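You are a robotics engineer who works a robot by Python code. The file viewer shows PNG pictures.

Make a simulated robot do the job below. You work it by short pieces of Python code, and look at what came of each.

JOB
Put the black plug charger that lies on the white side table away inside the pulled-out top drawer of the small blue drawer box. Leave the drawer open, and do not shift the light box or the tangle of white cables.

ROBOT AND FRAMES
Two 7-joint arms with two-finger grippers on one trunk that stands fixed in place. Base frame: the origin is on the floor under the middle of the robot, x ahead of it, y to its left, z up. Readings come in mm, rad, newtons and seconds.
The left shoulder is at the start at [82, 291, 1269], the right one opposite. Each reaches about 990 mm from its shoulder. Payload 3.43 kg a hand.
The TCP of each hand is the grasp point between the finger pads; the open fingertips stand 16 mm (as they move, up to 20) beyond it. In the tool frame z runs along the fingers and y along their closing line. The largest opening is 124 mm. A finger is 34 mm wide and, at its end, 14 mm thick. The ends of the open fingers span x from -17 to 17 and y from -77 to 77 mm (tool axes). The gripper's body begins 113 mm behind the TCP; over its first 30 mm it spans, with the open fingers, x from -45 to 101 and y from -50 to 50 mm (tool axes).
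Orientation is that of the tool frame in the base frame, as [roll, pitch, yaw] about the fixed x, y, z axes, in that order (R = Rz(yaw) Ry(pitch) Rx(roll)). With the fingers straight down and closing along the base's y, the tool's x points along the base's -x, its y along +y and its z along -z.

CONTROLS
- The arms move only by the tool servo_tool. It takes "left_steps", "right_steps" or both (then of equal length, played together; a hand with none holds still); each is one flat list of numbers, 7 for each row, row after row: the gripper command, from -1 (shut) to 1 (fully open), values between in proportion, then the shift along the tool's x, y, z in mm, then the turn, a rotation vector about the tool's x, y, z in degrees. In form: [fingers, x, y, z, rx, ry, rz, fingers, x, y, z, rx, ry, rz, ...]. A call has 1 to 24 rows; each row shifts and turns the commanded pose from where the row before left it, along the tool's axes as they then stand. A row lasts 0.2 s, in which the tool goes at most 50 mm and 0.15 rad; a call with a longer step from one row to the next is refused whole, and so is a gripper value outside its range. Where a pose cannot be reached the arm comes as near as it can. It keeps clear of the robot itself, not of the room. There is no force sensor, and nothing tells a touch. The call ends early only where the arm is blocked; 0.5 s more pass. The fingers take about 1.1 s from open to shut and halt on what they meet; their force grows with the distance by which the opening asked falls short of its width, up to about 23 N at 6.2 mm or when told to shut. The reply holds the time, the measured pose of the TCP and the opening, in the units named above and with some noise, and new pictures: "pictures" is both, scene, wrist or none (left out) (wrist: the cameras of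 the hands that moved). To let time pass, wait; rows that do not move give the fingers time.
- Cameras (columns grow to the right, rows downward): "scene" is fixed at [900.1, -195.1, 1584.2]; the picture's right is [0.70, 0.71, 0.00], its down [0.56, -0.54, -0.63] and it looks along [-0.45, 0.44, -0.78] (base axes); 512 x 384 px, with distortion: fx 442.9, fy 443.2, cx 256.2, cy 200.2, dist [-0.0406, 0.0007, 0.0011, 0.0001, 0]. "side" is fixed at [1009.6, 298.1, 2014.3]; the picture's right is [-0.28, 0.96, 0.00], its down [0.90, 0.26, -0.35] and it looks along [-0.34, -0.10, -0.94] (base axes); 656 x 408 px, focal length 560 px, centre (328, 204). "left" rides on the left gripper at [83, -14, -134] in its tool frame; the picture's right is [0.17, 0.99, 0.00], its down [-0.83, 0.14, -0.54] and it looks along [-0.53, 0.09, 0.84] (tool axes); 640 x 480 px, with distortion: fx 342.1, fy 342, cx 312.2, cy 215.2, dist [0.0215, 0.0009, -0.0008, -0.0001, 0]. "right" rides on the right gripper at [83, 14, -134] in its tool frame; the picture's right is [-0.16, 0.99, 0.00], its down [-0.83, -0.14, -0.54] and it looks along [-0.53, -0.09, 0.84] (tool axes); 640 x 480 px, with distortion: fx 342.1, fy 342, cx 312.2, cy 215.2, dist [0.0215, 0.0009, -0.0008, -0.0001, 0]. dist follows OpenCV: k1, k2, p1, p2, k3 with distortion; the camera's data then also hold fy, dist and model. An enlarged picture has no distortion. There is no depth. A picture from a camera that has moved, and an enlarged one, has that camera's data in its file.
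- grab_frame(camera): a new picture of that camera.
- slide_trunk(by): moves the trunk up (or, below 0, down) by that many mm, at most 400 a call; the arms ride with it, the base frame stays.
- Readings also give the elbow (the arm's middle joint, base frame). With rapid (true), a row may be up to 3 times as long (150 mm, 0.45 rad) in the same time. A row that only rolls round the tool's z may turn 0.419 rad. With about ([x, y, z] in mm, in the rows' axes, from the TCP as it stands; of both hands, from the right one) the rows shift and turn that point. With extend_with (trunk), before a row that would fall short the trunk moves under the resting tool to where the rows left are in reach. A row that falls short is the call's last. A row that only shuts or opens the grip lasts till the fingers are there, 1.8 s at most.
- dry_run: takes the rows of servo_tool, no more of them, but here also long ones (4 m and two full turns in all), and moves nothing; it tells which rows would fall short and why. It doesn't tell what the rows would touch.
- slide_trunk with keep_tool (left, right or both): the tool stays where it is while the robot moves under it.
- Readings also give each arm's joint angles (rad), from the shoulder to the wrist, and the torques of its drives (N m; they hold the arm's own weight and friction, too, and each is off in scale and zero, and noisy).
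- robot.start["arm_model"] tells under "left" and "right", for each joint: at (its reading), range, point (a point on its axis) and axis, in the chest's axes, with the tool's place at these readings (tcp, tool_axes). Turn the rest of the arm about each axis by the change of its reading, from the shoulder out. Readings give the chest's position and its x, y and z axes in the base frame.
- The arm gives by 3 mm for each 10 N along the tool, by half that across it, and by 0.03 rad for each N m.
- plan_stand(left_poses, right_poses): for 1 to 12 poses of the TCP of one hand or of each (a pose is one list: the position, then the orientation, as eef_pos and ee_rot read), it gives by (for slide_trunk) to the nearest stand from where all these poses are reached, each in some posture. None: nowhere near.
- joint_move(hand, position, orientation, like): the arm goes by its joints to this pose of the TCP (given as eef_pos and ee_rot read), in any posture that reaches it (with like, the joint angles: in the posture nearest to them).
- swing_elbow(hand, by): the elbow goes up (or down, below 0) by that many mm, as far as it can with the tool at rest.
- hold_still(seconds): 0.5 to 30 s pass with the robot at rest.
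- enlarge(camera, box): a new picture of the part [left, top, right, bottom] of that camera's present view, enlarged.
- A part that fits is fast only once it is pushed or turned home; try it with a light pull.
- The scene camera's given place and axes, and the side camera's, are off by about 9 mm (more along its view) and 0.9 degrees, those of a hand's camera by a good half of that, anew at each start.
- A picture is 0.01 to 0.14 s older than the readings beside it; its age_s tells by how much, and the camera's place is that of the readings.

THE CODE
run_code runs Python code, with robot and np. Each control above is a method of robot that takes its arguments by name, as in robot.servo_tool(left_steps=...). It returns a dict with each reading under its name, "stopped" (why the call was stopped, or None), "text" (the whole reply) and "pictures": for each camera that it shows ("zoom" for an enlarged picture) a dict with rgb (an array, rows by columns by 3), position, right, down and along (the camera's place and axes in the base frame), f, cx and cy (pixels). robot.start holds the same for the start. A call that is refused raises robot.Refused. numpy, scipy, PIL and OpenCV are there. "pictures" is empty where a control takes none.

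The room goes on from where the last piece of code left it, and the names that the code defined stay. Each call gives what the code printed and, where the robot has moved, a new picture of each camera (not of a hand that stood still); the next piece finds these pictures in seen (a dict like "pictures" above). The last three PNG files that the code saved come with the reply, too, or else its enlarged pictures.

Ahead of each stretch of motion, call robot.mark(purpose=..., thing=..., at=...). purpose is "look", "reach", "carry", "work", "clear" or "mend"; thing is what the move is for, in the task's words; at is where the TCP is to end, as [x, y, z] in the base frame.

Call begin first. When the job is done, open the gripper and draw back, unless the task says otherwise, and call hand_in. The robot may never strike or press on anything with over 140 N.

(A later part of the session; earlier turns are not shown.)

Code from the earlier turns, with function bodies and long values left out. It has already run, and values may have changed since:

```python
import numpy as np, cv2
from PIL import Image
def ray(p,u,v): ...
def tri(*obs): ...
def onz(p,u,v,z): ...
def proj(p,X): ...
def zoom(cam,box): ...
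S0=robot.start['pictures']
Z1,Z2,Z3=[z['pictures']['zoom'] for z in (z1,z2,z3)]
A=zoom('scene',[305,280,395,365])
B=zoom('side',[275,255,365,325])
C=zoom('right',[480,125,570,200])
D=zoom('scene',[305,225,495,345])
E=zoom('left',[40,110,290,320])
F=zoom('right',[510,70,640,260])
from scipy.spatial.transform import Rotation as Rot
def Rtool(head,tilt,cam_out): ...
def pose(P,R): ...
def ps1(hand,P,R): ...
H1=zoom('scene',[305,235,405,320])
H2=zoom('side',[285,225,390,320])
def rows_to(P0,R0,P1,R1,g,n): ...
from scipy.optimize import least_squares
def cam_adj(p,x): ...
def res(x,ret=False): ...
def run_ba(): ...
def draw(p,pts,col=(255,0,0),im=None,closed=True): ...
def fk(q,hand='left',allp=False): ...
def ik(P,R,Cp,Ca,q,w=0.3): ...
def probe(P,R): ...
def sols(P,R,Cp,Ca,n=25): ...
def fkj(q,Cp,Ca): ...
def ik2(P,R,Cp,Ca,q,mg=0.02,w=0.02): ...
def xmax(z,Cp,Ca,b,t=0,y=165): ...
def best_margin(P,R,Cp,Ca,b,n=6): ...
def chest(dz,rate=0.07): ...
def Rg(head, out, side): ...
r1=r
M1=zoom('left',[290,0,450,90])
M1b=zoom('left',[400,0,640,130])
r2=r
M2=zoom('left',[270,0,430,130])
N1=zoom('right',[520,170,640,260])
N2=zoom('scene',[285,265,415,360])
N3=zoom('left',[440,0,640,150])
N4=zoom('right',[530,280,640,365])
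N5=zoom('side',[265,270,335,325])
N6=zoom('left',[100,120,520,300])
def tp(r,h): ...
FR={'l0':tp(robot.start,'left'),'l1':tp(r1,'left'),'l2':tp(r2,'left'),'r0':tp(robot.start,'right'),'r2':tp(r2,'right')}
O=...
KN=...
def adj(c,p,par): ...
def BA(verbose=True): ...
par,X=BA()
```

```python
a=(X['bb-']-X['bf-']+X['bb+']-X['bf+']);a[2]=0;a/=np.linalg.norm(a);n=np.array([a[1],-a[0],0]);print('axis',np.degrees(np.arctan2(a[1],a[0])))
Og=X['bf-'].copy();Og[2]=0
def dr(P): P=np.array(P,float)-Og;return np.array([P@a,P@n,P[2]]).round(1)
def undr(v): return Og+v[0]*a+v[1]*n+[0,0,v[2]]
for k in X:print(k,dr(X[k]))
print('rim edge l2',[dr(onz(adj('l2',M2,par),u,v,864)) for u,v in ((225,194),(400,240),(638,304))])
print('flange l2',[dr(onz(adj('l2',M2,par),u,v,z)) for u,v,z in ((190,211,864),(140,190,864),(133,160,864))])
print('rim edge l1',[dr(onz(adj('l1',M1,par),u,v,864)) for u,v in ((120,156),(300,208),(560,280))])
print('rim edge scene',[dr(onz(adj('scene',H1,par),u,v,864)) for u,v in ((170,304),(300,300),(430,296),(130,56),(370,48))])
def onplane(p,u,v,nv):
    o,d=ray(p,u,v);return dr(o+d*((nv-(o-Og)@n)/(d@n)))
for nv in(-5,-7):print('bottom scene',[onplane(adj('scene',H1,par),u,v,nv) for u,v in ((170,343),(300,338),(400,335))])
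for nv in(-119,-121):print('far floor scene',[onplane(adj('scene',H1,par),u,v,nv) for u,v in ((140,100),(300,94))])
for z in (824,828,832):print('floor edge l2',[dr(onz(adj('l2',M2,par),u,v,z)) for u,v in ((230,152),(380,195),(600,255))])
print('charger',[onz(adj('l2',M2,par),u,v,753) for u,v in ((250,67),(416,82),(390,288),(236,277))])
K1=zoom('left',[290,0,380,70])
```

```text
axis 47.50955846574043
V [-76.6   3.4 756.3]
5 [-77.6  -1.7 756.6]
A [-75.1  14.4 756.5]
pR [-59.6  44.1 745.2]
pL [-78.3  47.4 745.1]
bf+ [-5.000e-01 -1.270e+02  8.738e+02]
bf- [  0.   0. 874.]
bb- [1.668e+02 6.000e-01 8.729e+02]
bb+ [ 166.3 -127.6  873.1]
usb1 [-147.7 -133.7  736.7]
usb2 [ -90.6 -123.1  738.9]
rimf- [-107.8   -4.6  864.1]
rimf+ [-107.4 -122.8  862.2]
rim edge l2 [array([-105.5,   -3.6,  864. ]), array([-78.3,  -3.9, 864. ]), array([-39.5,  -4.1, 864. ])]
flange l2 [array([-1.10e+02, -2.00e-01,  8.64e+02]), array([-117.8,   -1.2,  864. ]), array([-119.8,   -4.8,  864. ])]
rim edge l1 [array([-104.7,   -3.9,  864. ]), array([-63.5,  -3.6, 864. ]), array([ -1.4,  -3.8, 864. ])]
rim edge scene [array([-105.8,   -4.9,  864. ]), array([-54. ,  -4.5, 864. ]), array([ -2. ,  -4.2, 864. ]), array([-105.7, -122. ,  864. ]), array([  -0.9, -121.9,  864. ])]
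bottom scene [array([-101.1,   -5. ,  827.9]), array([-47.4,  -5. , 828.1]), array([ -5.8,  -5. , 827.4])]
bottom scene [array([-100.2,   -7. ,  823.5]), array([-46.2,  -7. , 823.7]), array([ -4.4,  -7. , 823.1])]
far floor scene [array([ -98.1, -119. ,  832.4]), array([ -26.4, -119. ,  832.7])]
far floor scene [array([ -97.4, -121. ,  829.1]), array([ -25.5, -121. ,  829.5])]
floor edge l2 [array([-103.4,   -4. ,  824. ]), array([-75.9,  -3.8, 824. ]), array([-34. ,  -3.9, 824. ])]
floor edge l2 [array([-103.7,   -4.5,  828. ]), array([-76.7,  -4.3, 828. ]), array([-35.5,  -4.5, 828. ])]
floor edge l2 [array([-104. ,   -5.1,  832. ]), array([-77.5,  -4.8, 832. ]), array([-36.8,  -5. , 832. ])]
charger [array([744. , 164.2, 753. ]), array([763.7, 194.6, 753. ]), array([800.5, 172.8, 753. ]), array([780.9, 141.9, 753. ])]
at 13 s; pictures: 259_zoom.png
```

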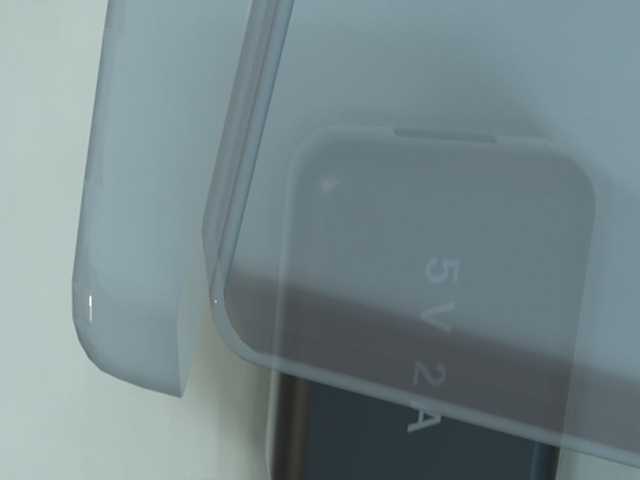

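```python
from scipy.spatial.transform import Slerp
from scipy.interpolate import PchipInterpolator
def path_rows(P0,R0,g0,wps,N,ease=True):
    Ps=np.array([P0]+[w[0] for w in wps],float);Rs=[R0]+[w[1] for w in wps];gs=[g0]+[w[2] for w in wps]
    rv=np.array([Rot.from_matrix(R@R0.T).as_rotvec() for R in Rs])
    d=np.concatenate([[0],np.cumsum(np.maximum(np.linalg.norm(np.diff(Ps,axis=0),axis=1),1)+100*np.linalg.norm(np.diff(rv,axis=0),axis=1))]);d/=d[-1]
    f=PchipInterpolator(d,np.hstack([Ps,rv,np.array(gs)[:,None]]))
    s=np.linspace(0,1,N+1)
    if ease:s=0.35*s+0.65*(3*s**2-2*s**3)
    V=f(s);rows=[];poses=[];P=Ps[0];R=R0
    for v in V[1:]:
        Rn=Rot.from_rotvec(v[3:6]).as_matrix()@R0
        rows+=[float(np.clip(v[6],-1,1))]+[float(x) for x in R.T@(v[:3]-P)]+[float(x) for x in np.degrees(Rot.from_matrix(R.T@Rn).as_rotvec())]
        P,R=v[:3],Rn;poses.append((P,R))
    return rows,poses
def chest_now(r): return np.array(r['chest position']),np.array(r['chest axes']).T
def sim(poses,r,ch=None):
    q=np.array(r['left_joint angles']);ch=ch or chest_now(r)
    for P,R in poses:
        q,e=ik2(P,R,*ch,q,w=0.3);print(dr(P),round(e,1),q.round(2))
Pc,Rc=tp(r2,'left');print(dr(Pc),fkj(np.array(r2['left_joint angles']),*chest_now(r2))[0])
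hd=-35
wps=[(undr([-82,40,875]),Rg(hd,4,0),-0.03),(undr([-75,29,820]),Rg(hd,7,0),-0.03)]
rows,poses=path_rows(Pc,Rc,1,wps,9);sim(poses,r2)
rows2,poses2=path_rows(*poses[-1],-0.03,[(undr([-75.2,12.3,759]),Rg(hd,9,0),-0.03)],6);sim(poses2,r2)
print(robot.dry_run(left_steps=rows+rows2)['text'])
```

```text
[-101.7   53.2  936.1] [789.56231294 118.56858354 936.30355891]
[-99.   51.8 929.8] 0.0 [ 2.11 -0.17  0.24  0.24 -1.09 -1.85  0.57]
[-94.8  49.4 919.4] 0.0 [ 2.1  -0.17  0.21  0.24 -1.02 -1.84  0.51]
[-90.1  46.4 905.8] 0.0 [ 2.09 -0.16  0.17  0.24 -0.94 -1.82  0.44]
[-85.5  43.  890. ] 0.0 [ 2.07 -0.16  0.12  0.24 -0.84 -1.79  0.37]
[-81.6  39.6 873.1] 0.0 [ 2.05 -0.16  0.08  0.23 -0.76 -1.77  0.29]
[-78.6  36.2 856.1] 0.0 [ 2.03 -0.15  0.05  0.22 -0.68 -1.75  0.22]
[-76.6  33.1 840.5] 0.0 [ 2.02 -0.15  0.02  0.21 -0.62 -1.73  0.16]
[-75.5  30.6 827.9] 0.0 [ 2.   -0.15 -0.01  0.21 -0.58 -1.71  0.12]
[-75.  29. 820.] 0.0 [ 1.99 -0.15 -0.02  0.21 -0.55 -1.7   0.1 ]
[-75.   27.2 813.5] 0.0 [ 1.99 -0.15 -0.02  0.2  -0.55 -1.69  0.1 ]
[-75.1  24.2 802.6] 0.0 [ 1.97 -0.15 -0.04  0.2  -0.55 -1.68  0.09]
[-75.1  20.7 789.5] 0.0 [ 1.95 -0.15 -0.05  0.2  -0.54 -1.67  0.08]
[-75.1  17.1 776.4] 0.0 [ 1.94 -0.15 -0.06  0.2  -0.52 -1.65  0.07]
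[-75.2  14.1 765.5] 0.0 [ 1.92 -0.15 -0.08  0.2  -0.5  -1.64  0.05]
[-75.2  12.3 759. ] 0.0 [ 1.91 -0.15 -0.08  0.2  -0.48 -1.63  0.03]
every row is in reach
at 13 s; pictures: scene, side
```

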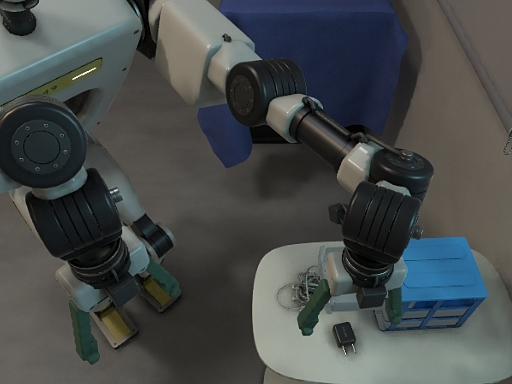

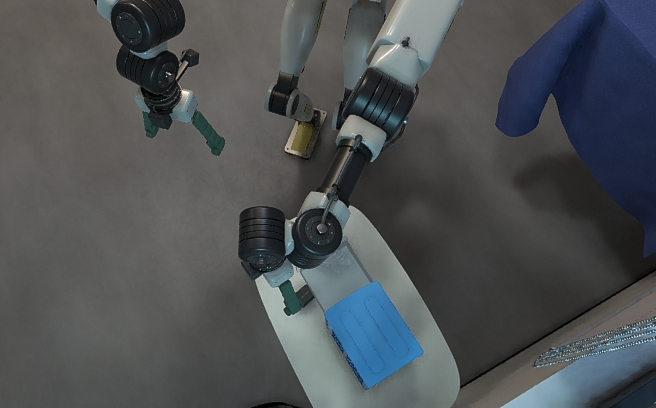

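```python
robot.mark(purpose='reach',thing='black plug charger',at=poses2[-1][0].round().tolist())
r=robot.servo_tool(left_steps=rows);print(r['text']);r3=r
cmdP,cmdR=poses[-1]
P,R=tp(r,'left');print(dr(P),dr(cmdP),np.degrees(Rot.from_matrix(R@cmdR.T).as_rotvec()).round(2))
M3=zoom('left',[250,40,450,190])
M3s=zoom('scene',[290,270,400,365])
M3r=zoom('right',[520,160,640,290])
```

```text
clock: 15.1
left_eef_pos: [788.1, 154.0, 816.9]
left_ee_rot: [-3.138, -0.126, 2.53]
left_gripper_width: 60.5
left_joint angles: [1.965, -0.155, -0.005, 0.251, -0.541, -1.728, 0.084]
left_joint torques: [34.76, 0.06, 1.69, 8.23, 0.0, -0.18, 0.18]
left_elbow: [480.7, 233.9, 1086.2]
right_eef_pos: [575.2, -136.0, 996.0]
right_ee_rot: [-3.136, -0.001, 3.14]
right_gripper_width: 124.1
right_joint angles: [2.723, 0.314, -1.803, 1.674, -1.464, 0.489, 2.896]
right_joint torques: [22.1, 2.56, 13.65, -1.48, 0.04, 0.25, 0.23]
right_elbow: [432.4, -380.6, 1324.5]
left joints allow a turn about the tool's z of: [2.967, -2.443]
trunk travel left (down, up): [-290.0, 301.0]
chest position: [86.7, -0.4, 1153.5]
chest axes: [[0.8089, 0.0, -0.5879], [0.0, 1.0, 0.0], [0.5879, 0.0, 0.8089]]
[-76.2  27.8 816.9] [-75.  29. 820.] [-0.04  0.3  -0.02]
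at 15 s; pictures: scene, left, side, 263_zoom.png, 264_zoom.png, 265_zoom.png
```

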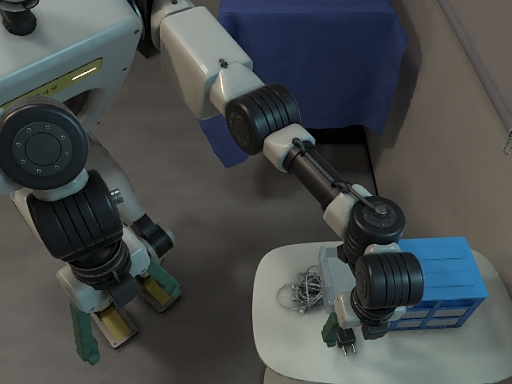

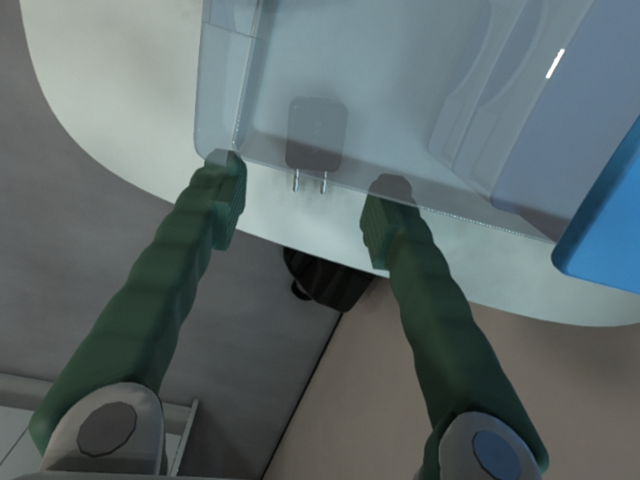

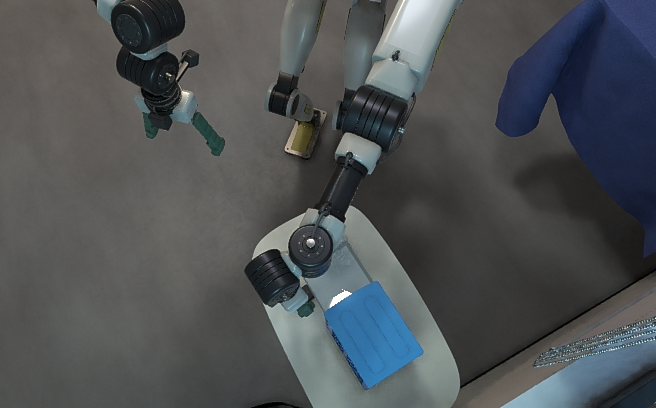

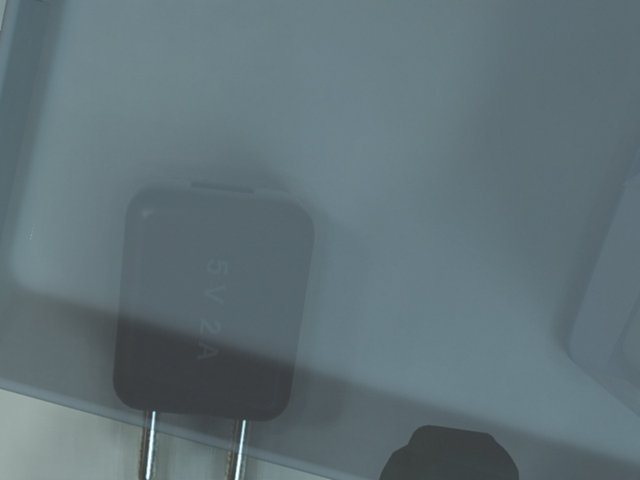

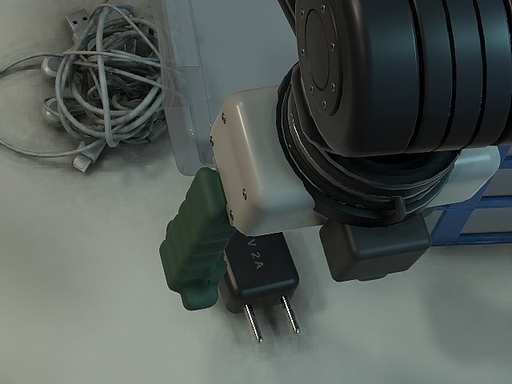

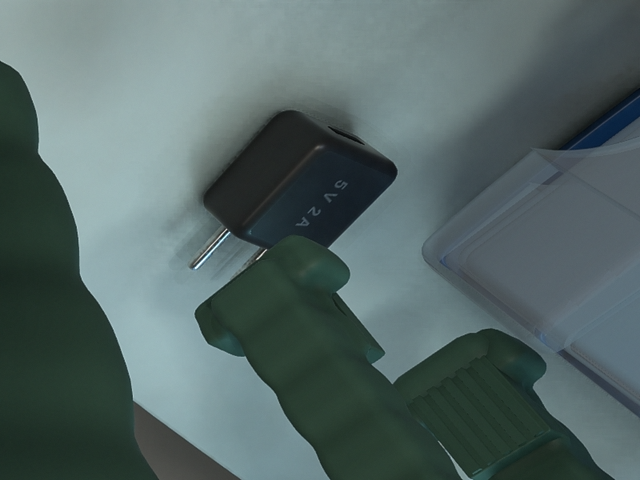

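```python
S3=dict(seen);FR['l3']=tp(r3,'left')
M3b=zoom('left',[180,100,440,290])
M3c=zoom('left',[500,160,640,300])
print(proj(adj('l3',M3,par),[X[k] for k in('5','V','A')]))
print('prongs',proj(adj('l3',M3b,par),[X[k] for k in('pL','pR','rimf-')]))
print('box',proj(adj('l3',M3c,par),[X['bf-']]))
```

```text
[[214.96195012 266.44248692]
 [212.434741   293.69541578]
 [203.01779827 351.56316896]]
prongs [[282.11639363 227.86454404]
 [349.80066884 234.78424748]
 [130.54599861 140.50675163]]
box [[290.7785104  377.09972657]]
at 15 s; pictures: 267_zoom.png, 268_zoom.png
```

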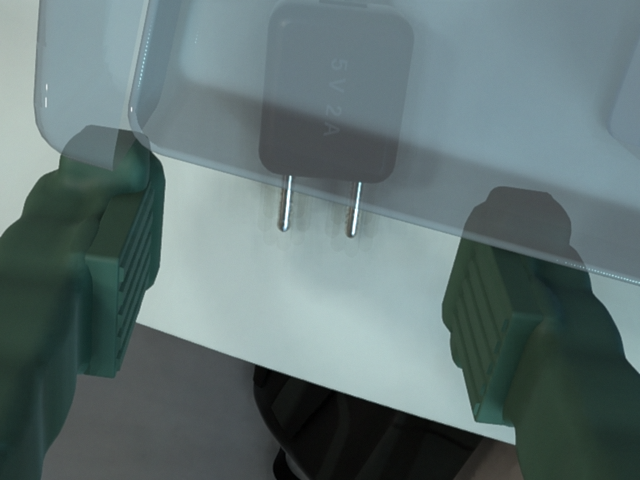

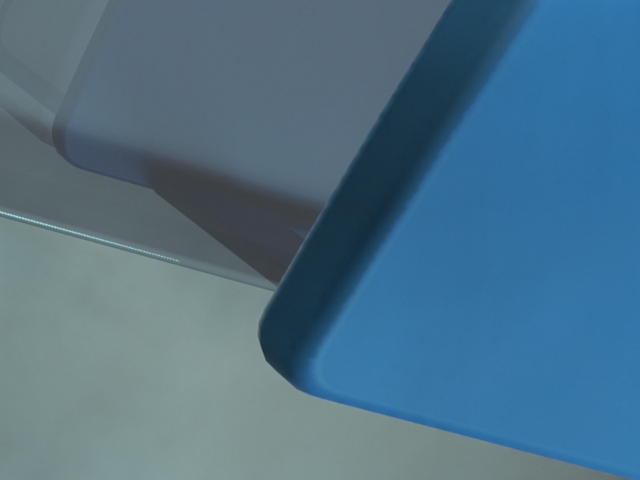

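```python
O['5'].append(('l3',M3,217,268));O['V'].append(('l3',M3,214,294));O['A'].append(('l3',M3,206,351))
O['pL'].append(('l3',M3b,284,227));O['pR'].append(('l3',M3b,352,233));O['rimf-'].append(('l3',M3b,136,140));O['bf-'].append(('l3',M3c,305,380))
par,X=BA()
for k in X:print(k,dr(X[k]))
p=adj('l3',M3b,par)
print('rim',[dr(onz(p,u,v,X['rimf-'][2])) for u,v in ((165,154),(400,220),(630,281))])
for z in (826,829,832):print('floor edge',[dr(onz(p,u,v,z)) for u,v in ((200,90),(430,150),(630,203))])
print('floor corner',tri((p,183,80),(adj('l2',M2,par),224,148),(adj('l1',M1,par),114,133)))
rr=robot.grab_frame(camera='left');print(rr['text'][:200])
```

```text
bf- scene 1.9; k l2 0.2; k l2 0.2; k scene 0.1; k scene 0.8; k side 3.6; k side 3.5; k r2 1.7; k r2 4.3; 
YZ [71.1  4.4]
scene [3.9 2.  8.8] [-0.13  0.65 -0.11]
side [-5.8 -1.7 -3.3] [-0.25  0.2   0.4 ]
l [ 2.2  1.6 -2.1] [-0.21 -0.11  0.27]
r [-2.1  4.2 10.8] [-0.05  0.41  0.  ]
l0 [-0.2  0.1  0.1] [ 0.01  0.05 -0.02]
l1 [-0.  -0.1 -0.1] [-0.01  0.   -0.04]
l2 [ 0.2 -0.   0.2] [ 0.01 -0.06  0.03]
r0 [ 0.1  0.1 -0.1] [ 0.05  0.03 -0.01]
r2 [-0.   0.  -0.3] [-0.05  0.03  0.01]
l3 [-0.1 -0.1  0. ] [-0.02 -0.01 -0.01]
V [770.  170.4 755.9] [0.9 0.8 2.6]
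5 [765.6 173.1 756.2] [0.9 0.8 2.6]
A [779.1 164.1 756. ] [0.9 0.8 2.6]
pR [811.5 155.5 744.7] [1.  0.9 2.7]
pL [801.4 139.4 744.6] [0.9 0.8 2.7]
bf+ [725.1 314.5 873.8] [1.2 1.3 2.7]
bf- [819.2 229.2 874.1] [1.1 1.  2.4]
bb- [932.3 351.8 873. ] [1.4 1.4 2.8]
bb+ [837.4 438.  873.2] [1.5 1.5 2.9]
usb1 [620.8 210.6 736.3] [1.1 1.2 3.1]
usb2 [667.2 245.5 738.6] [1.4 1.4 3.8]
rimf- [742.9 152.8 863.6] [0.9 0.9 2.9]
rimf+ [656.  232.9 862. ] [1.2 1.4 2.8]
V [-76.3   3.3 755.9]
5 [-77.3  -1.7 756.2]
A [-74.8  14.4 756. ]
pR [-59.3  44.  744.7]
pL [-78.   47.4 744.6]
bf+ [-4.000e-01 -1.270e+02  8.738e+02]
bf- [ 3.000e-01 -1.000e-01  8.741e+02]
bb- [1.67e+02 5.00e-01 8.73e+02]
bb+ [ 166.5 -127.7  873.2]
usb1 [-147.5 -133.7  736.3]
usb2 [ -90.4 -123.1  738.6]
rimf- [-107.6   -4.7  863.6]
rimf+ [-107.3 -122.8  862. ]
rim [array([-103.8,   -4. ,  863.6]), array([-73.5,  -3.9, 863.6]), array([-41.5,  -4.3, 863.6])]
floor edge [array([-103.8,   -3.4,  826. ]), array([-64.5,  -4.5, 826. ]), array([-27.8,  -5.4, 826. ])]
floor edge [array([-103.6,   -4.2,  829. ]), array([-65.2,  -5.2, 829. ]), array([-29.3,  -6.1, 829. ])]
floor edge [array([-103.4,   -4.9,  832. ]), array([-65.9,  -5.9, 832. ]), array([-30.7,  -6.8, 832. ])]
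floor corner (array([743.4, 154.9, 834.1]), [0.6, 0.5, 0.4])
taken
at 15 s; pictures: none, as the robot has not moved
```

```python
Pc,Rc=tp(r3,'left');hd=-34
rows,poses=path_rows(Pc,Rc,-0.03,[(undr([-74.8,12.8,760.5]),Rg(hd,9,0),-0.03)],6)
print(robot.dry_run(left_steps=rows)['text'])
r=robot.servo_tool(left_steps=rows);print(r['text']);r4=r
P,R=tp(r,'left');print(dr(P),np.degrees(Rot.from_matrix(R@poses[-1][1].T).as_rotvec()).round(2))
M4=zoom('left',[180,90,440,290])
M4r=zoom('right',[520,160,640,290])
M4s=zoom('scene',[290,270,400,365])
```

```text
every row is in reach
clock: 16.6
left_eef_pos: [778.2, 165.7, 762.3]
left_ee_rot: [-3.139, -0.16, 2.548]
left_gripper_width: 60.5
left_joint angles: [1.881, -0.148, -0.07, 0.267, -0.419, -1.677, -0.012]
left_joint torques: [34.02, -0.29, 1.13, 7.99, -0.02, -0.2, 0.18]
left_elbow: [474.5, 231.3, 1054.6]
right_eef_pos: [575.2, -136.1, 995.8]
right_ee_rot: [-3.136, -0.001, 3.14]
right_gripper_width: 124.1
right_joint angles: [2.723, 0.314, -1.803, 1.674, -1.464, 0.487, 2.896]
right_joint torques: [22.04, 3.0, 13.36, -1.27, 0.02, 0.21, 0.31]
right_elbow: [432.4, -380.6, 1324.5]
left joints allow a turn about the tool's z of: [2.967, -2.269]
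trunk travel left (down, up): [-290.0, 301.0]
chest position: [86.8, -0.5, 1153.5]
chest axes: [[0.8089, 0.0001, -0.5879], [0.0, 1.0, 0.0001], [0.5879, -0.0001, 0.8089]]
[-74.3  12.6 762.3] [-0.03  0.22  0.01]
at 17 s; pictures: scene, left, side, 272_zoom.png, 273_zoom.png, 274_zoom.png
```

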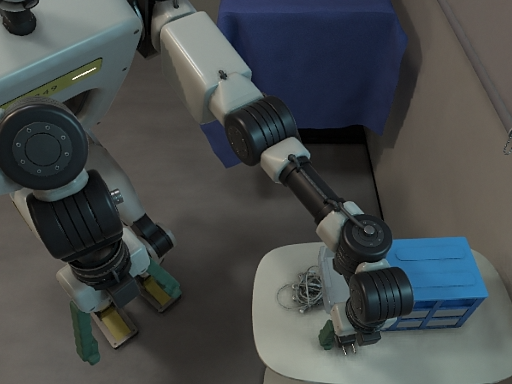

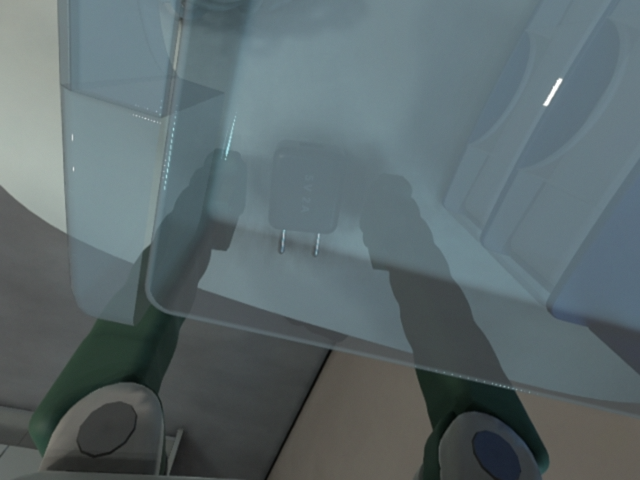

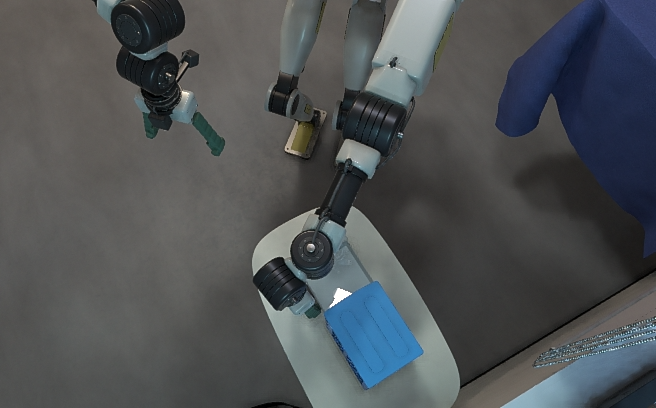

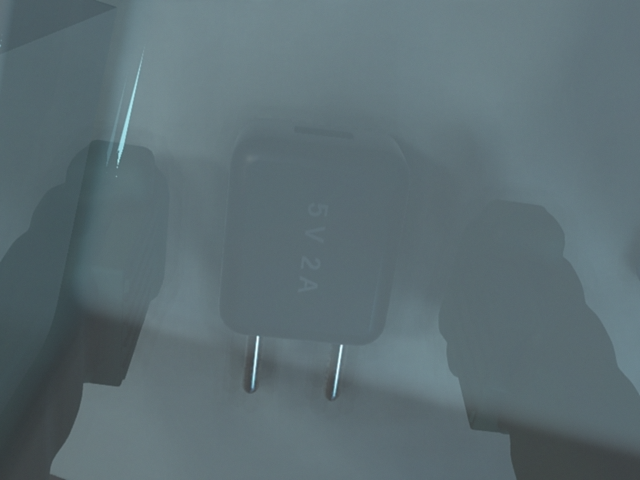

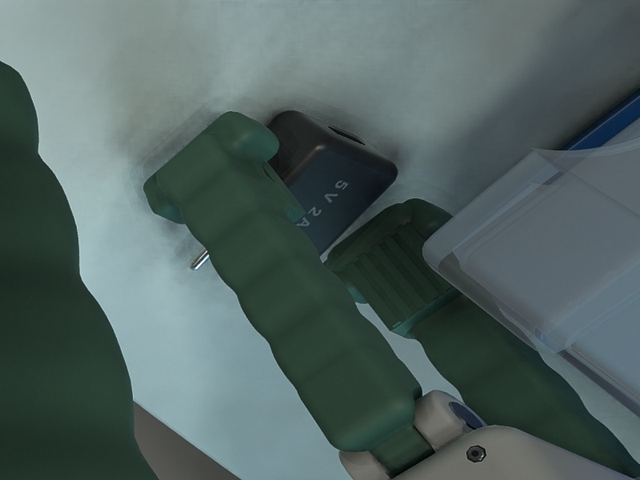

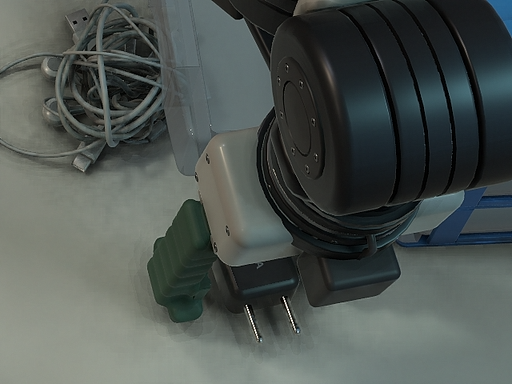

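```python
FR['l4']=tp(r4,'left');P,R=FR['l4']
Q1=zoom('right',[535,175,625,250]);Q2=zoom('scene',[310,310,375,360])
ch_c=(X['5']+X['A'])/2;hv=np.array([np.cos(np.radians(-31.5)),np.sin(np.radians(-31.5)),0]);wv=np.array([-hv[1],hv[0],0])
ims=[]
for c,p0 in (('r2',Q1),('scene',Q2)):
    p=adj(c,p0,par);im=None
    for zz,col in ((20,(255,0,0)),(5,(255,255,0))):
      for sg in(-1,1):
        im=draw(p,[P+R@np.array(v) for v in ([-17,sg*32,zz],[17,sg*32,zz],[17,sg*46,zz],[-17,sg*46,zz])],col,im)
    for dz in (0,-22.5):
        im=draw(p,[ch_c+sx*21.5*hv+sy*18*wv+[0,0,dz] for sx,sy in((-1,-1),(1,-1),(1,1),(-1,1))],(0,255,255),im)
    ims.append(cv2.copyMakeBorder(im,0,480-im.shape[0],0,640-im.shape[1],0))
Image.fromarray(np.hstack(ims)).save('ov.png')
```

```text
at 17 s; pictures: ov.png
```

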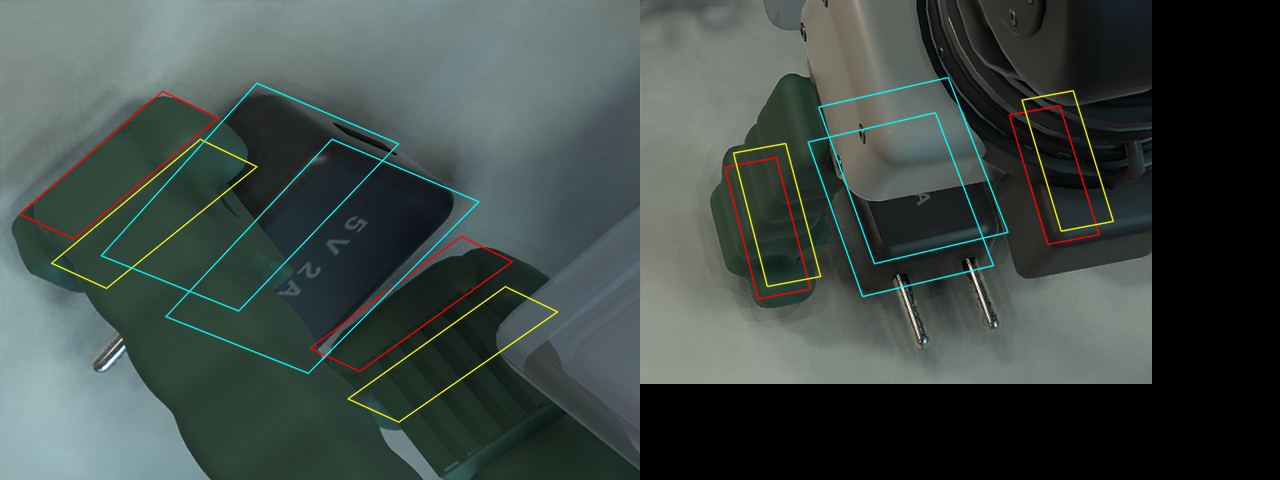

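```python
Pc,Rc=tp(r4,'left')
d=Rc.T@np.array([0,0,-3.3])
robot.mark(purpose='reach',thing='black plug charger',at=(Pc+[0,0,-3.3]).round().tolist())
r=robot.servo_tool(left_steps=[-0.15]+[float(x) for x in d]+[0,0,0]+[-1,0,0,0,0,0,0]);print(r['text']);r5=r
P,R=tp(r,'left');print(dr(P))
M5=zoom('left',[180,90,440,290])
M5r=zoom('right',[535,175,625,250])
M5s=zoom('scene',[310,310,375,360])
```

```text
clock: 17.8
left_eef_pos: [778.4, 166.0, 759.4]
left_ee_rot: [-3.139, -0.16, 2.548]
left_gripper_width: 36.2
left_joint angles: [1.881, -0.148, -0.075, 0.26, -0.408, -1.67, -0.021]
left_joint torques: [33.99, -0.3, 1.84, 7.89, 0.07, -0.15, 0.15]
left_elbow: [476.3, 232.4, 1050.5]
right_eef_pos: [575.1, -136.0, 996.1]
right_ee_rot: [-3.136, -0.001, 3.14]
right_gripper_width: 124.1
right_joint angles: [2.723, 0.314, -1.803, 1.674, -1.464, 0.487, 2.896]
right_joint torques: [21.41, 3.04, 12.82, -0.98, 0.1, 0.15, 0.34]
right_elbow: [432.4, -380.6, 1324.5]
left joints allow a turn about the tool's z of: [2.967, -2.269]
trunk travel left (down, up): [-290.0, 301.0]
chest position: [86.7, -0.4, 1153.5]
chest axes: [[0.809, 0.0, -0.5878], [0.0, 1.0, 0.0], [0.5878, 0.0, 0.809]]
[-73.9  12.5 759.4]
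at 18 s; pictures: scene, left, side, 279_zoom.png, 280_zoom.png, 281_zoom.png
```

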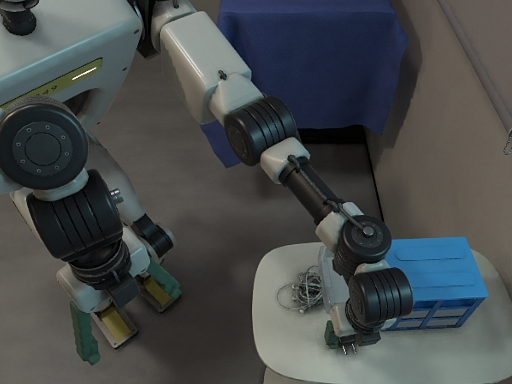

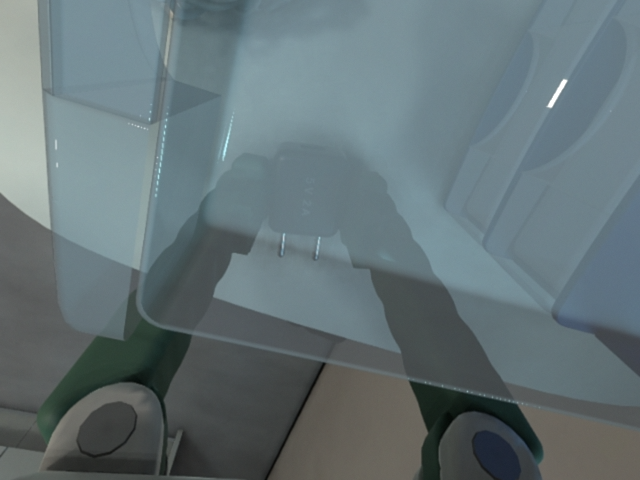

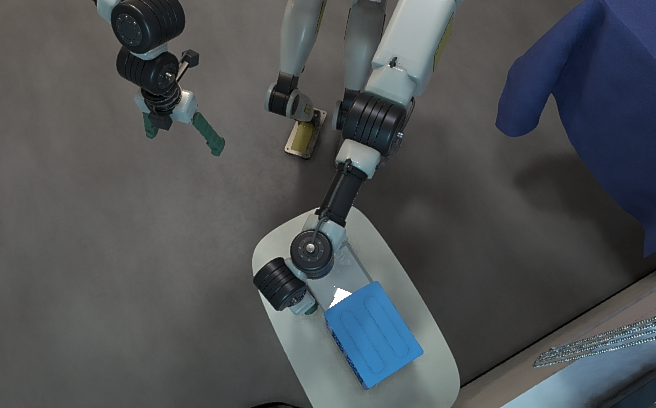

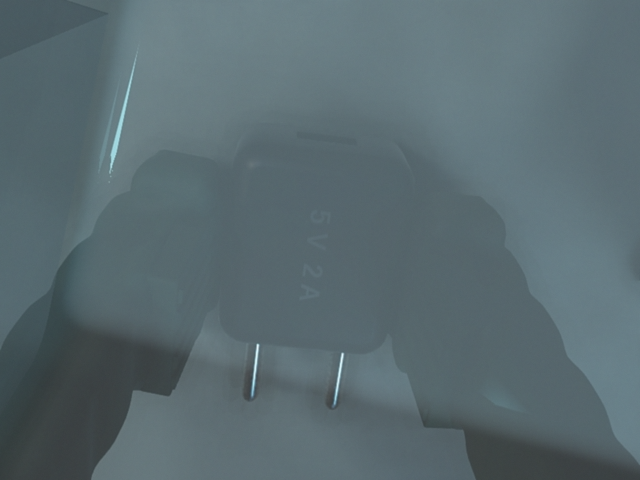

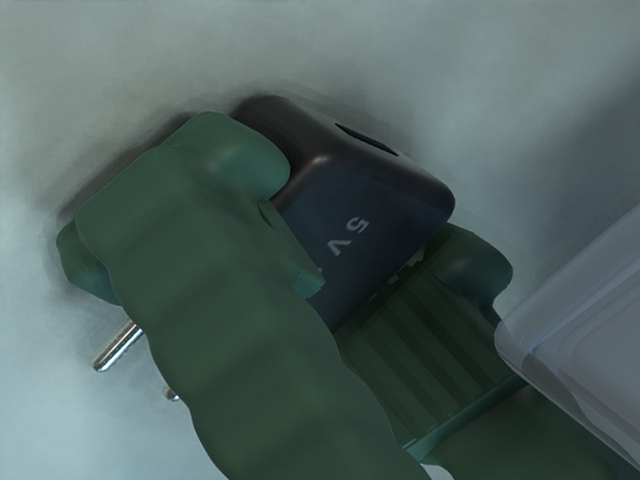

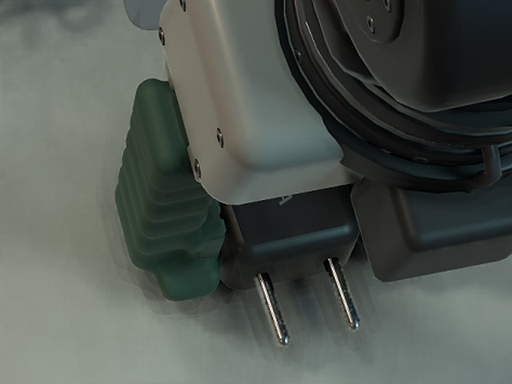

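```python
Pc,Rc=tp(r5,'left')
wps=[(undr([-75,30,782]),Rg(hd,6,0),-1),(undr([-76,42,820]),Rg(hd,3,0),-1),(undr([-76,42,885]),Rg(hd,3,0),-1),(undr([-68,5,907]),Rg(hd,8,0),-1),(undr([-57,-50,895]),Rg(hd,12,0),-1),(undr([-56,-55,858]),Rg(hd,9,0),-1)]
rows,poses=path_rows(Pc,Rc,-1,wps,22);sim(poses,r5)
print(robot.dry_run(left_steps=rows)['text'])
print('with trunk +100')
chB=(np.array([69.5,0,1247.]),Rot.from_euler('y',31,degrees=True).as_matrix())
rowsB,posesB=path_rows(undr([-78,43,905]),Rg(hd,0,0),-1,[(undr([-66,-10,908]),Rg(hd,5,0),-1),(undr([-57,-52,893]),Rg(hd,9,0),-1),(undr([-56,-55,858]),Rg(hd,9,0),-1)],10)
sim([(undr([-78,43,905]),Rg(hd,0,0))]+posesB,r5,chB)
```

```text
[-74.1  16.2 763. ] 0.0 [ 1.89 -0.15 -0.07  0.26 -0.4  -1.66 -0.03]
[-74.4  20.9 768.2] 0.0 [ 1.89 -0.15 -0.07  0.27 -0.41 -1.67 -0.02]
[-74.7  26.1 775.1] 0.0 [ 1.89 -0.15 -0.06  0.29 -0.42 -1.67 -0.  ]
[-75.1  30.9 783.8] 0.0 [ 1.89 -0.16 -0.04  0.32 -0.45 -1.68  0.02]
[-75.5  35.8 794.5] 0.0 [ 1.88 -0.16 -0.02  0.36 -0.48 -1.71  0.05]
[-75.8  40.3 807.3] 0.0 [ 1.88 -0.16  0.    0.4  -0.51 -1.73  0.07]
[-76.   42.  821.7] 0.0 [ 1.88 -0.16  0.03  0.43 -0.54 -1.76  0.09]
[-76.   42.  839.5] 0.0 [ 1.9  -0.17  0.05  0.45 -0.55 -1.81  0.1 ]
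[-76.   42.  859.4] 0.0 [ 1.91 -0.18  0.08  0.47 -0.56 -1.85  0.1 ]
[-76.   42.  877.3] 0.0 [ 1.93 -0.18  0.1   0.48 -0.56 -1.88  0.1 ]
[-75.7  40.6 889.5] 0.0 [ 1.95 -0.18  0.11  0.49 -0.56 -1.91  0.1 ]
[-73.1  28.9 899.6] 0.0 [ 1.95 -0.18  0.14  0.51 -0.58 -1.97  0.11]
[-69.5  12.3 906.1] 0.0 [ 2.03 -0.15  0.22  0.34 -0.82 -1.99  0.33]
[-66.4  -2.8 906.7] 0.0 [ 2.08 -0.12  0.25  0.23 -0.95 -1.99  0.45]
[-62.8 -20.4 904.7] 0.0 [ 2.12 -0.09  0.27  0.12 -1.07 -1.99  0.56]
[-59.6 -36.7 901.4] 1.2 [ 2.15 -0.06  0.28  0.05 -1.14 -1.99  0.62]
[-57.5 -47.4 897.3] 6.6 [ 2.14 -0.05  0.27  0.05 -1.12 -1.99  0.59]
[-56.8 -51.2 892.4] 7.6 [ 2.13 -0.05  0.27  0.05 -1.14 -1.99  0.61]
[-56.4 -53.1 883.8] 6.7 [ 2.12 -0.04  0.28  0.05 -1.21 -1.99  0.66]
[-56.1 -54.3 873.8] 4.9 [ 2.1  -0.03  0.3   0.05 -1.29 -1.99  0.73]
[-56.  -54.9 864.8] 3.0 [ 2.09 -0.03  0.31  0.05 -1.36 -1.99  0.79]
[-56. -55. 858.] 1.3 [ 2.08 -0.03  0.32  0.05 -1.42 -1.99  0.85]
left hand would fall short: row 18 (row 18: joint 4, 6 at its end (1 is at the shoulder); short by 8.0 mm and 0.0 rad; another posture of the arm reaches the last pose; with extend_with the robot looks for a place from which the rows are in reach)
with trunk +100
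[-78.  43. 905.] 0.0 [ 1.82 -0.15 -0.01  0.35 -0.48 -1.64  0.04]
[-76.4  36.1 906. ] 0.0 [ 1.81 -0.15  0.    0.38 -0.52 -1.68  0.06]
[-73.9  25.3 907.1] 0.0 [ 1.78 -0.14  0.03  0.44 -0.57 -1.73  0.1 ]
[-70.8  11.6 907.8] 0.0 [ 1.75 -0.13  0.06  0.49 -0.62 -1.79  0.12]
[-67.4  -3.8 908. ] 0.0 [ 1.73 -0.13  0.1   0.55 -0.67 -1.86  0.14]
[-63.6 -21.4 906.9] 0.0 [ 1.69 -0.13  0.14  0.61 -0.7  -1.93  0.15]
[-59.5 -40.7 901.6] 0.0 [ 1.69 -0.11  0.2   0.59 -0.85 -1.99  0.26]
[-57.1 -51.6 893.9] 0.0 [ 1.72 -0.09  0.24  0.5  -0.99 -1.99  0.39]
[-56.4 -53.8 882.3] 0.0 [ 1.7  -0.09  0.22  0.5  -0.98 -1.96  0.38]
[-56.1 -54.8 868.1] 0.0 [ 1.69 -0.07  0.18  0.49 -0.96 -1.91  0.37]
[-56. -55. 858.] 0.0 [ 1.68 -0.07  0.15  0.48 -0.94 -1.88  0.36]
at 18 s; pictures: scene, side
```

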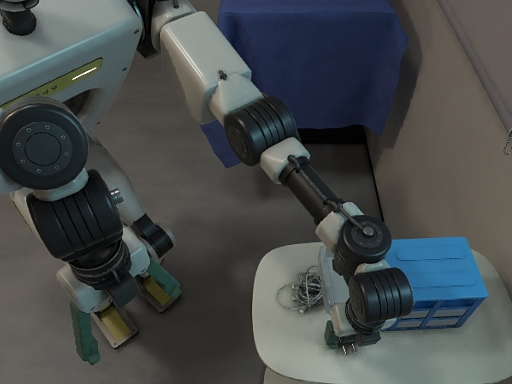

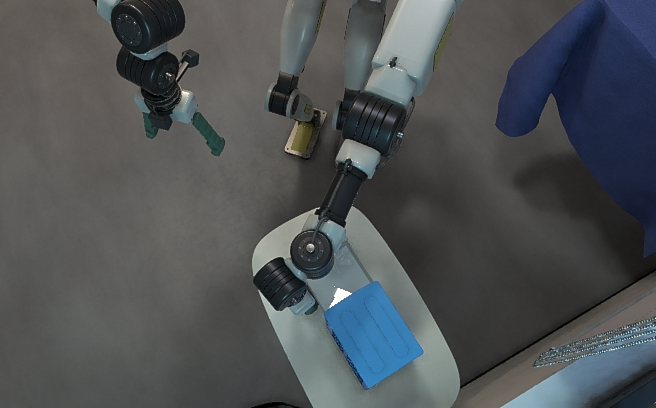

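```python
wps=[(undr([-76,26,776]),Rg(hd,5,0),-1),(undr([-80,43,790]),Rg(hd,-2,0),-1)]
rows,poses=path_rows(Pc,Rc,-1,wps,6);sim(poses,r5)
chB=(np.array([66.7,0,1266.]),Rot.from_euler('y',30,degrees=True).as_matrix())
sim([(undr([-80,43,910]),Rg(hd,-2,0))],r5,chB)
tx=robot.dry_run(left_steps=rows)['text'];print(tx)
assert 'every row' in tx
robot.mark(purpose='carry',thing='black plug charger',at=undr([-56,-56,858]).round().tolist())
r=robot.servo_tool(left_steps=rows);r6=r
P,R=tp(r,'left');print(dr(P),r['left_gripper_width'],r['stopped'],r['left_joint angles'])
M6=zoom('left',[180,90,440,290])
M6r=zoom('right',[520,170,640,290])
```

```text
[-74.3  15.6 763.7] 0.0 [ 1.87 -0.15 -0.06  0.29 -0.44 -1.68  0.  ]
[-75.1  20.9 770.4] 0.0 [ 1.85 -0.15 -0.04  0.36 -0.49 -1.7   0.05]
[-76.3  27.4 777.4] 0.0 [ 1.82 -0.15 -0.01  0.44 -0.54 -1.73  0.09]
[-77.7  34.  783.4] 0.0 [ 1.78 -0.15  0.02  0.53 -0.58 -1.74  0.12]
[-79.1  39.6 787.8] 0.0 [ 1.75 -0.16  0.04  0.6  -0.61 -1.75  0.14]
[-80.  43. 790.] 0.0 [ 1.74 -0.16  0.05  0.64 -0.63 -1.75  0.14]
[-80.  43. 910.] 0.0 [ 1.74 -0.15 -0.01  0.43 -0.51 -1.63  0.06]
every row is in reach
[-79.3  44.7 790.3] 36.2 None [1.745, -0.159, 0.054, 0.616, -0.663, -1.737, 0.18]
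at 19 s; pictures: scene, left, side, 287_zoom.png, 288_zoom.png
```

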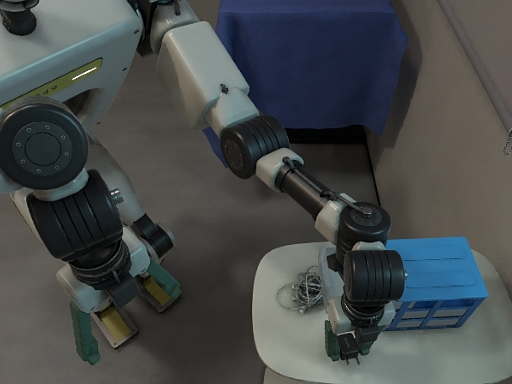

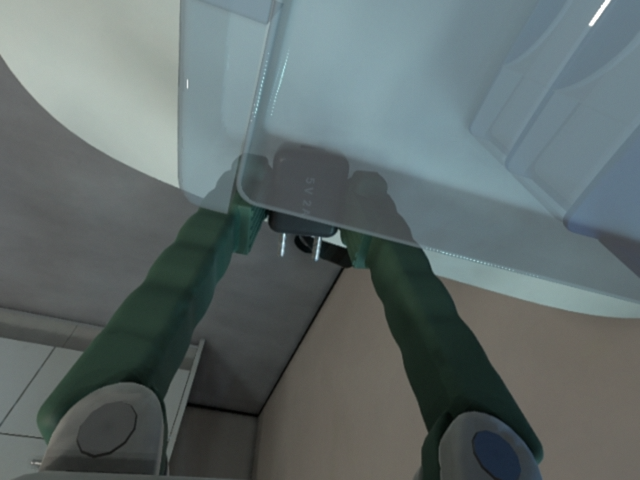

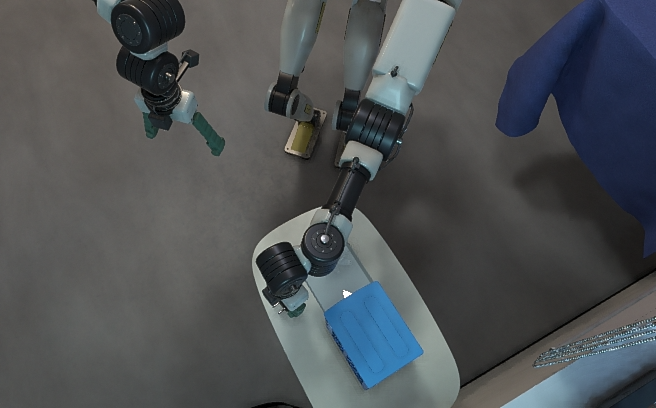

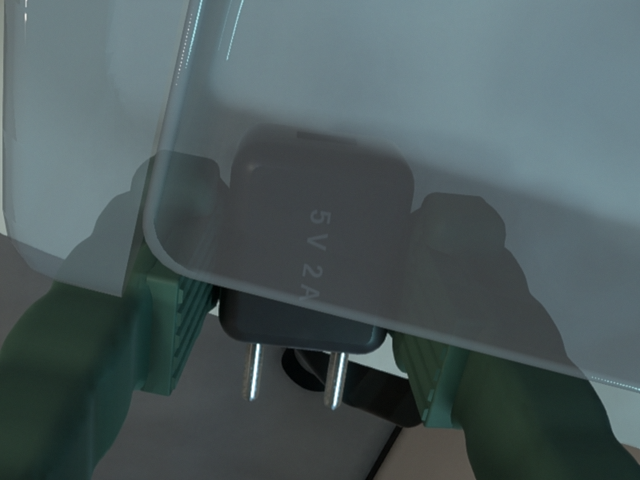

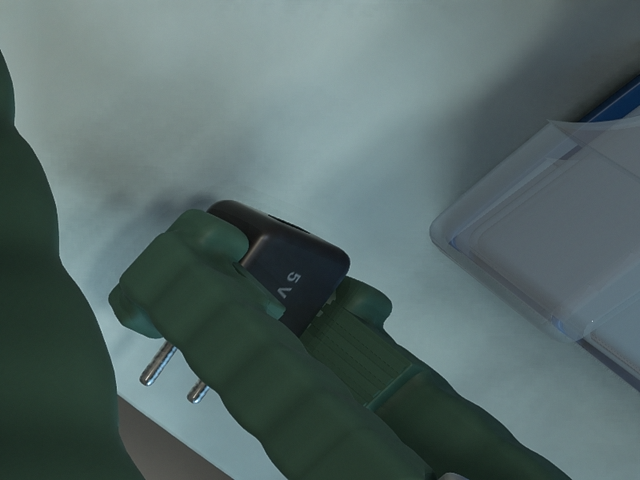

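```python
r=robot.slide_trunk(by=120);print(r['text']);r7=r
P,R=tp(r,'left');print(dr(P))
M7=zoom('left',[180,90,440,290])
Pc,Rc=P,R
wps=[(undr([-68,-2,910]),Rg(hd,4,0),-1),(undr([-58,-48,900]),Rg(hd,8.5,0),-1),(undr([-56,-56,870]),Rg(hd,9.2,0),-1)]
rows,poses=path_rows(Pc,Rc,-1,wps,11);sim(poses,r7)
print(robot.dry_run(left_steps=rows)['text'])
```

```text
clock: 21.5
left_eef_pos: [798.3, 139.7, 908.1]
left_ee_rot: [-3.141, 0.038, 2.548]
left_gripper_width: 36.2
left_joint angles: [1.71, -0.164, -0.007, 0.518, -0.375, -1.677, -0.068]
left_joint torques: [34.47, -1.59, 1.29, 7.94, 0.15, 0.01, 0.09]
left_elbow: [446.7, 227.5, 1137.2]
right_eef_pos: [575.9, -135.2, 1114.5]
right_ee_rot: [3.139, 0.002, -3.141]
right_gripper_width: 124.1
right_joint angles: [2.646, 0.288, -1.84, 1.588, -1.459, 0.517, 2.829]
right_joint torques: [22.5, 2.19, 12.54, -1.08, 0.01, 0.23, 0.38]
right_elbow: [410.4, -373.1, 1438.9]
trunk travel left (down, up): [-410.0, 181.0]
chest position: [66.7, -0.8, 1261.2]
chest axes: [[0.8624, 0.0001, -0.5062], [0.0, 1.0, 0.0001], [0.5062, 0.0, 0.8624]]
[-79.9  45.  908.1]
[-78.4  39.6 908.7] 0.0 [ 1.72 -0.16 -0.01  0.51 -0.38 -1.69 -0.07]
[-76.2  31.1 909.3] 0.0 [ 1.71 -0.15 -0.    0.53 -0.39 -1.72 -0.07]
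[-73.4  20.1 909.8] 0.0 [ 1.7  -0.15  0.01  0.56 -0.4  -1.76 -0.07]
[-70.2   7.4 910. ] 0.0 [ 1.68 -0.14  0.02  0.59 -0.42 -1.81 -0.06]
[-66.9  -6.8 909.9] 0.0 [ 1.66 -0.13  0.03  0.63 -0.43 -1.86 -0.06]
[-63.2 -23.7 908. ] 0.0 [ 1.63 -0.12  0.04  0.68 -0.45 -1.91 -0.06]
[-60.  -39.1 904.4] 0.0 [ 1.6  -0.11  0.06  0.73 -0.47 -1.96 -0.07]
[-57.9 -48.3 899.8] 0.0 [ 1.59 -0.11  0.06  0.75 -0.48 -1.97 -0.07]
[-56.8 -52.9 890.1] 0.0 [ 1.57 -0.1   0.06  0.75 -0.48 -1.96 -0.07]
[-56.2 -55.3 878.3] 0.0 [ 1.56 -0.09  0.05  0.73 -0.48 -1.94 -0.07]
[-56. -56. 870.] 0.0 [ 1.56 -0.09  0.04  0.72 -0.48 -1.92 -0.07]
every row is in reach
at 21 s; pictures: scene, right, left, side, 291_zoom.png
```

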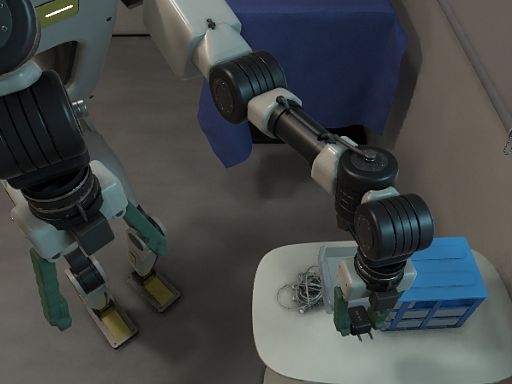

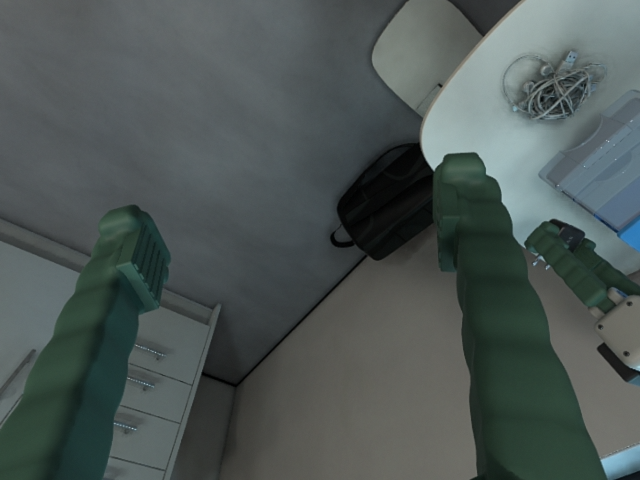

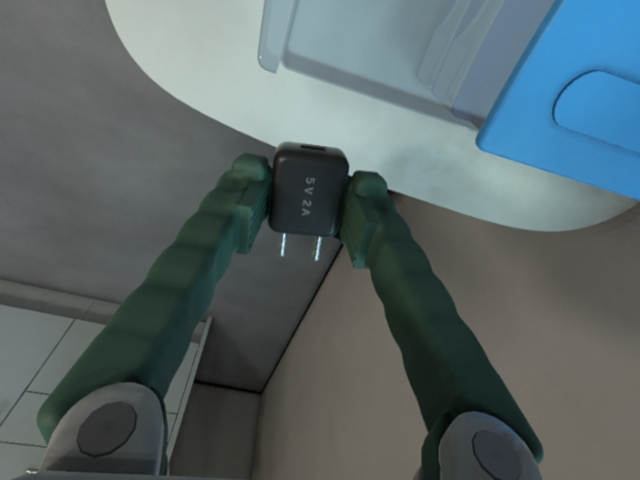

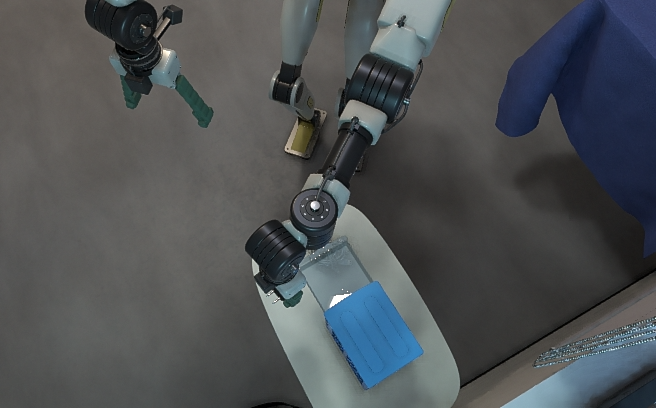

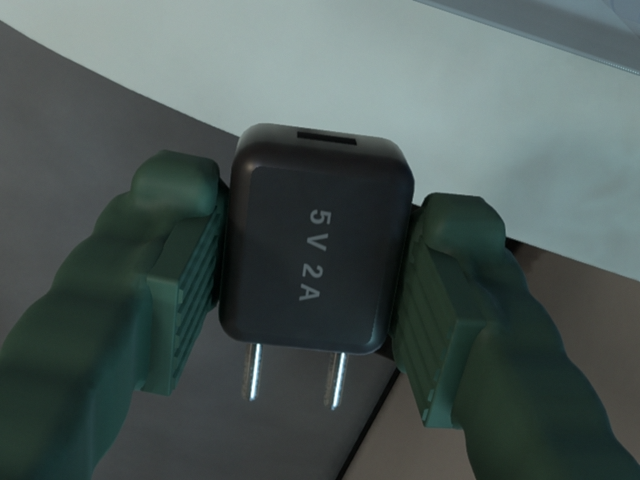

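```python
wps=[(undr([-68,-2,910]),Rg(-37,4,0),-1),(undr([-56,-48,899]),Rg(-40,8.5,0),-1),(undr([-53.5,-56,865]),Rg(-40.5,9.2,0),-1)]
rows,poses=path_rows(Pc,Rc,-1,wps,12)
tx=robot.dry_run(left_steps=rows)['text'];print(tx)
assert 'every row' in tx
robot.mark(purpose='carry',thing='black plug charger',at=undr([-53.5,-56,858]).round().tolist())
r=robot.servo_tool(left_steps=rows);r8=r
P,R=tp(r,'left');print(dr(P),r['left_gripper_width'],r['stopped'],r['left_joint angles'],np.degrees(Rot.from_matrix(R@poses[-1][1].T).as_rotvec()).round(2))
M8=zoom('left',[150,60,490,320])
M8r=zoom('right',[520,80,640,250])
M8s=zoom('scene',[305,235,405,320])
```

```text
every row is in reach
[-54.7 -58.  865.3] 36.2 None [1.765, -0.031, 0.002, 0.281, -1.023, -1.707, 0.346] [ 0.19  0.17 -0.22]
at 25 s; pictures: scene, left, side, 296_zoom.png, 297_zoom.png, 298_zoom.png
```

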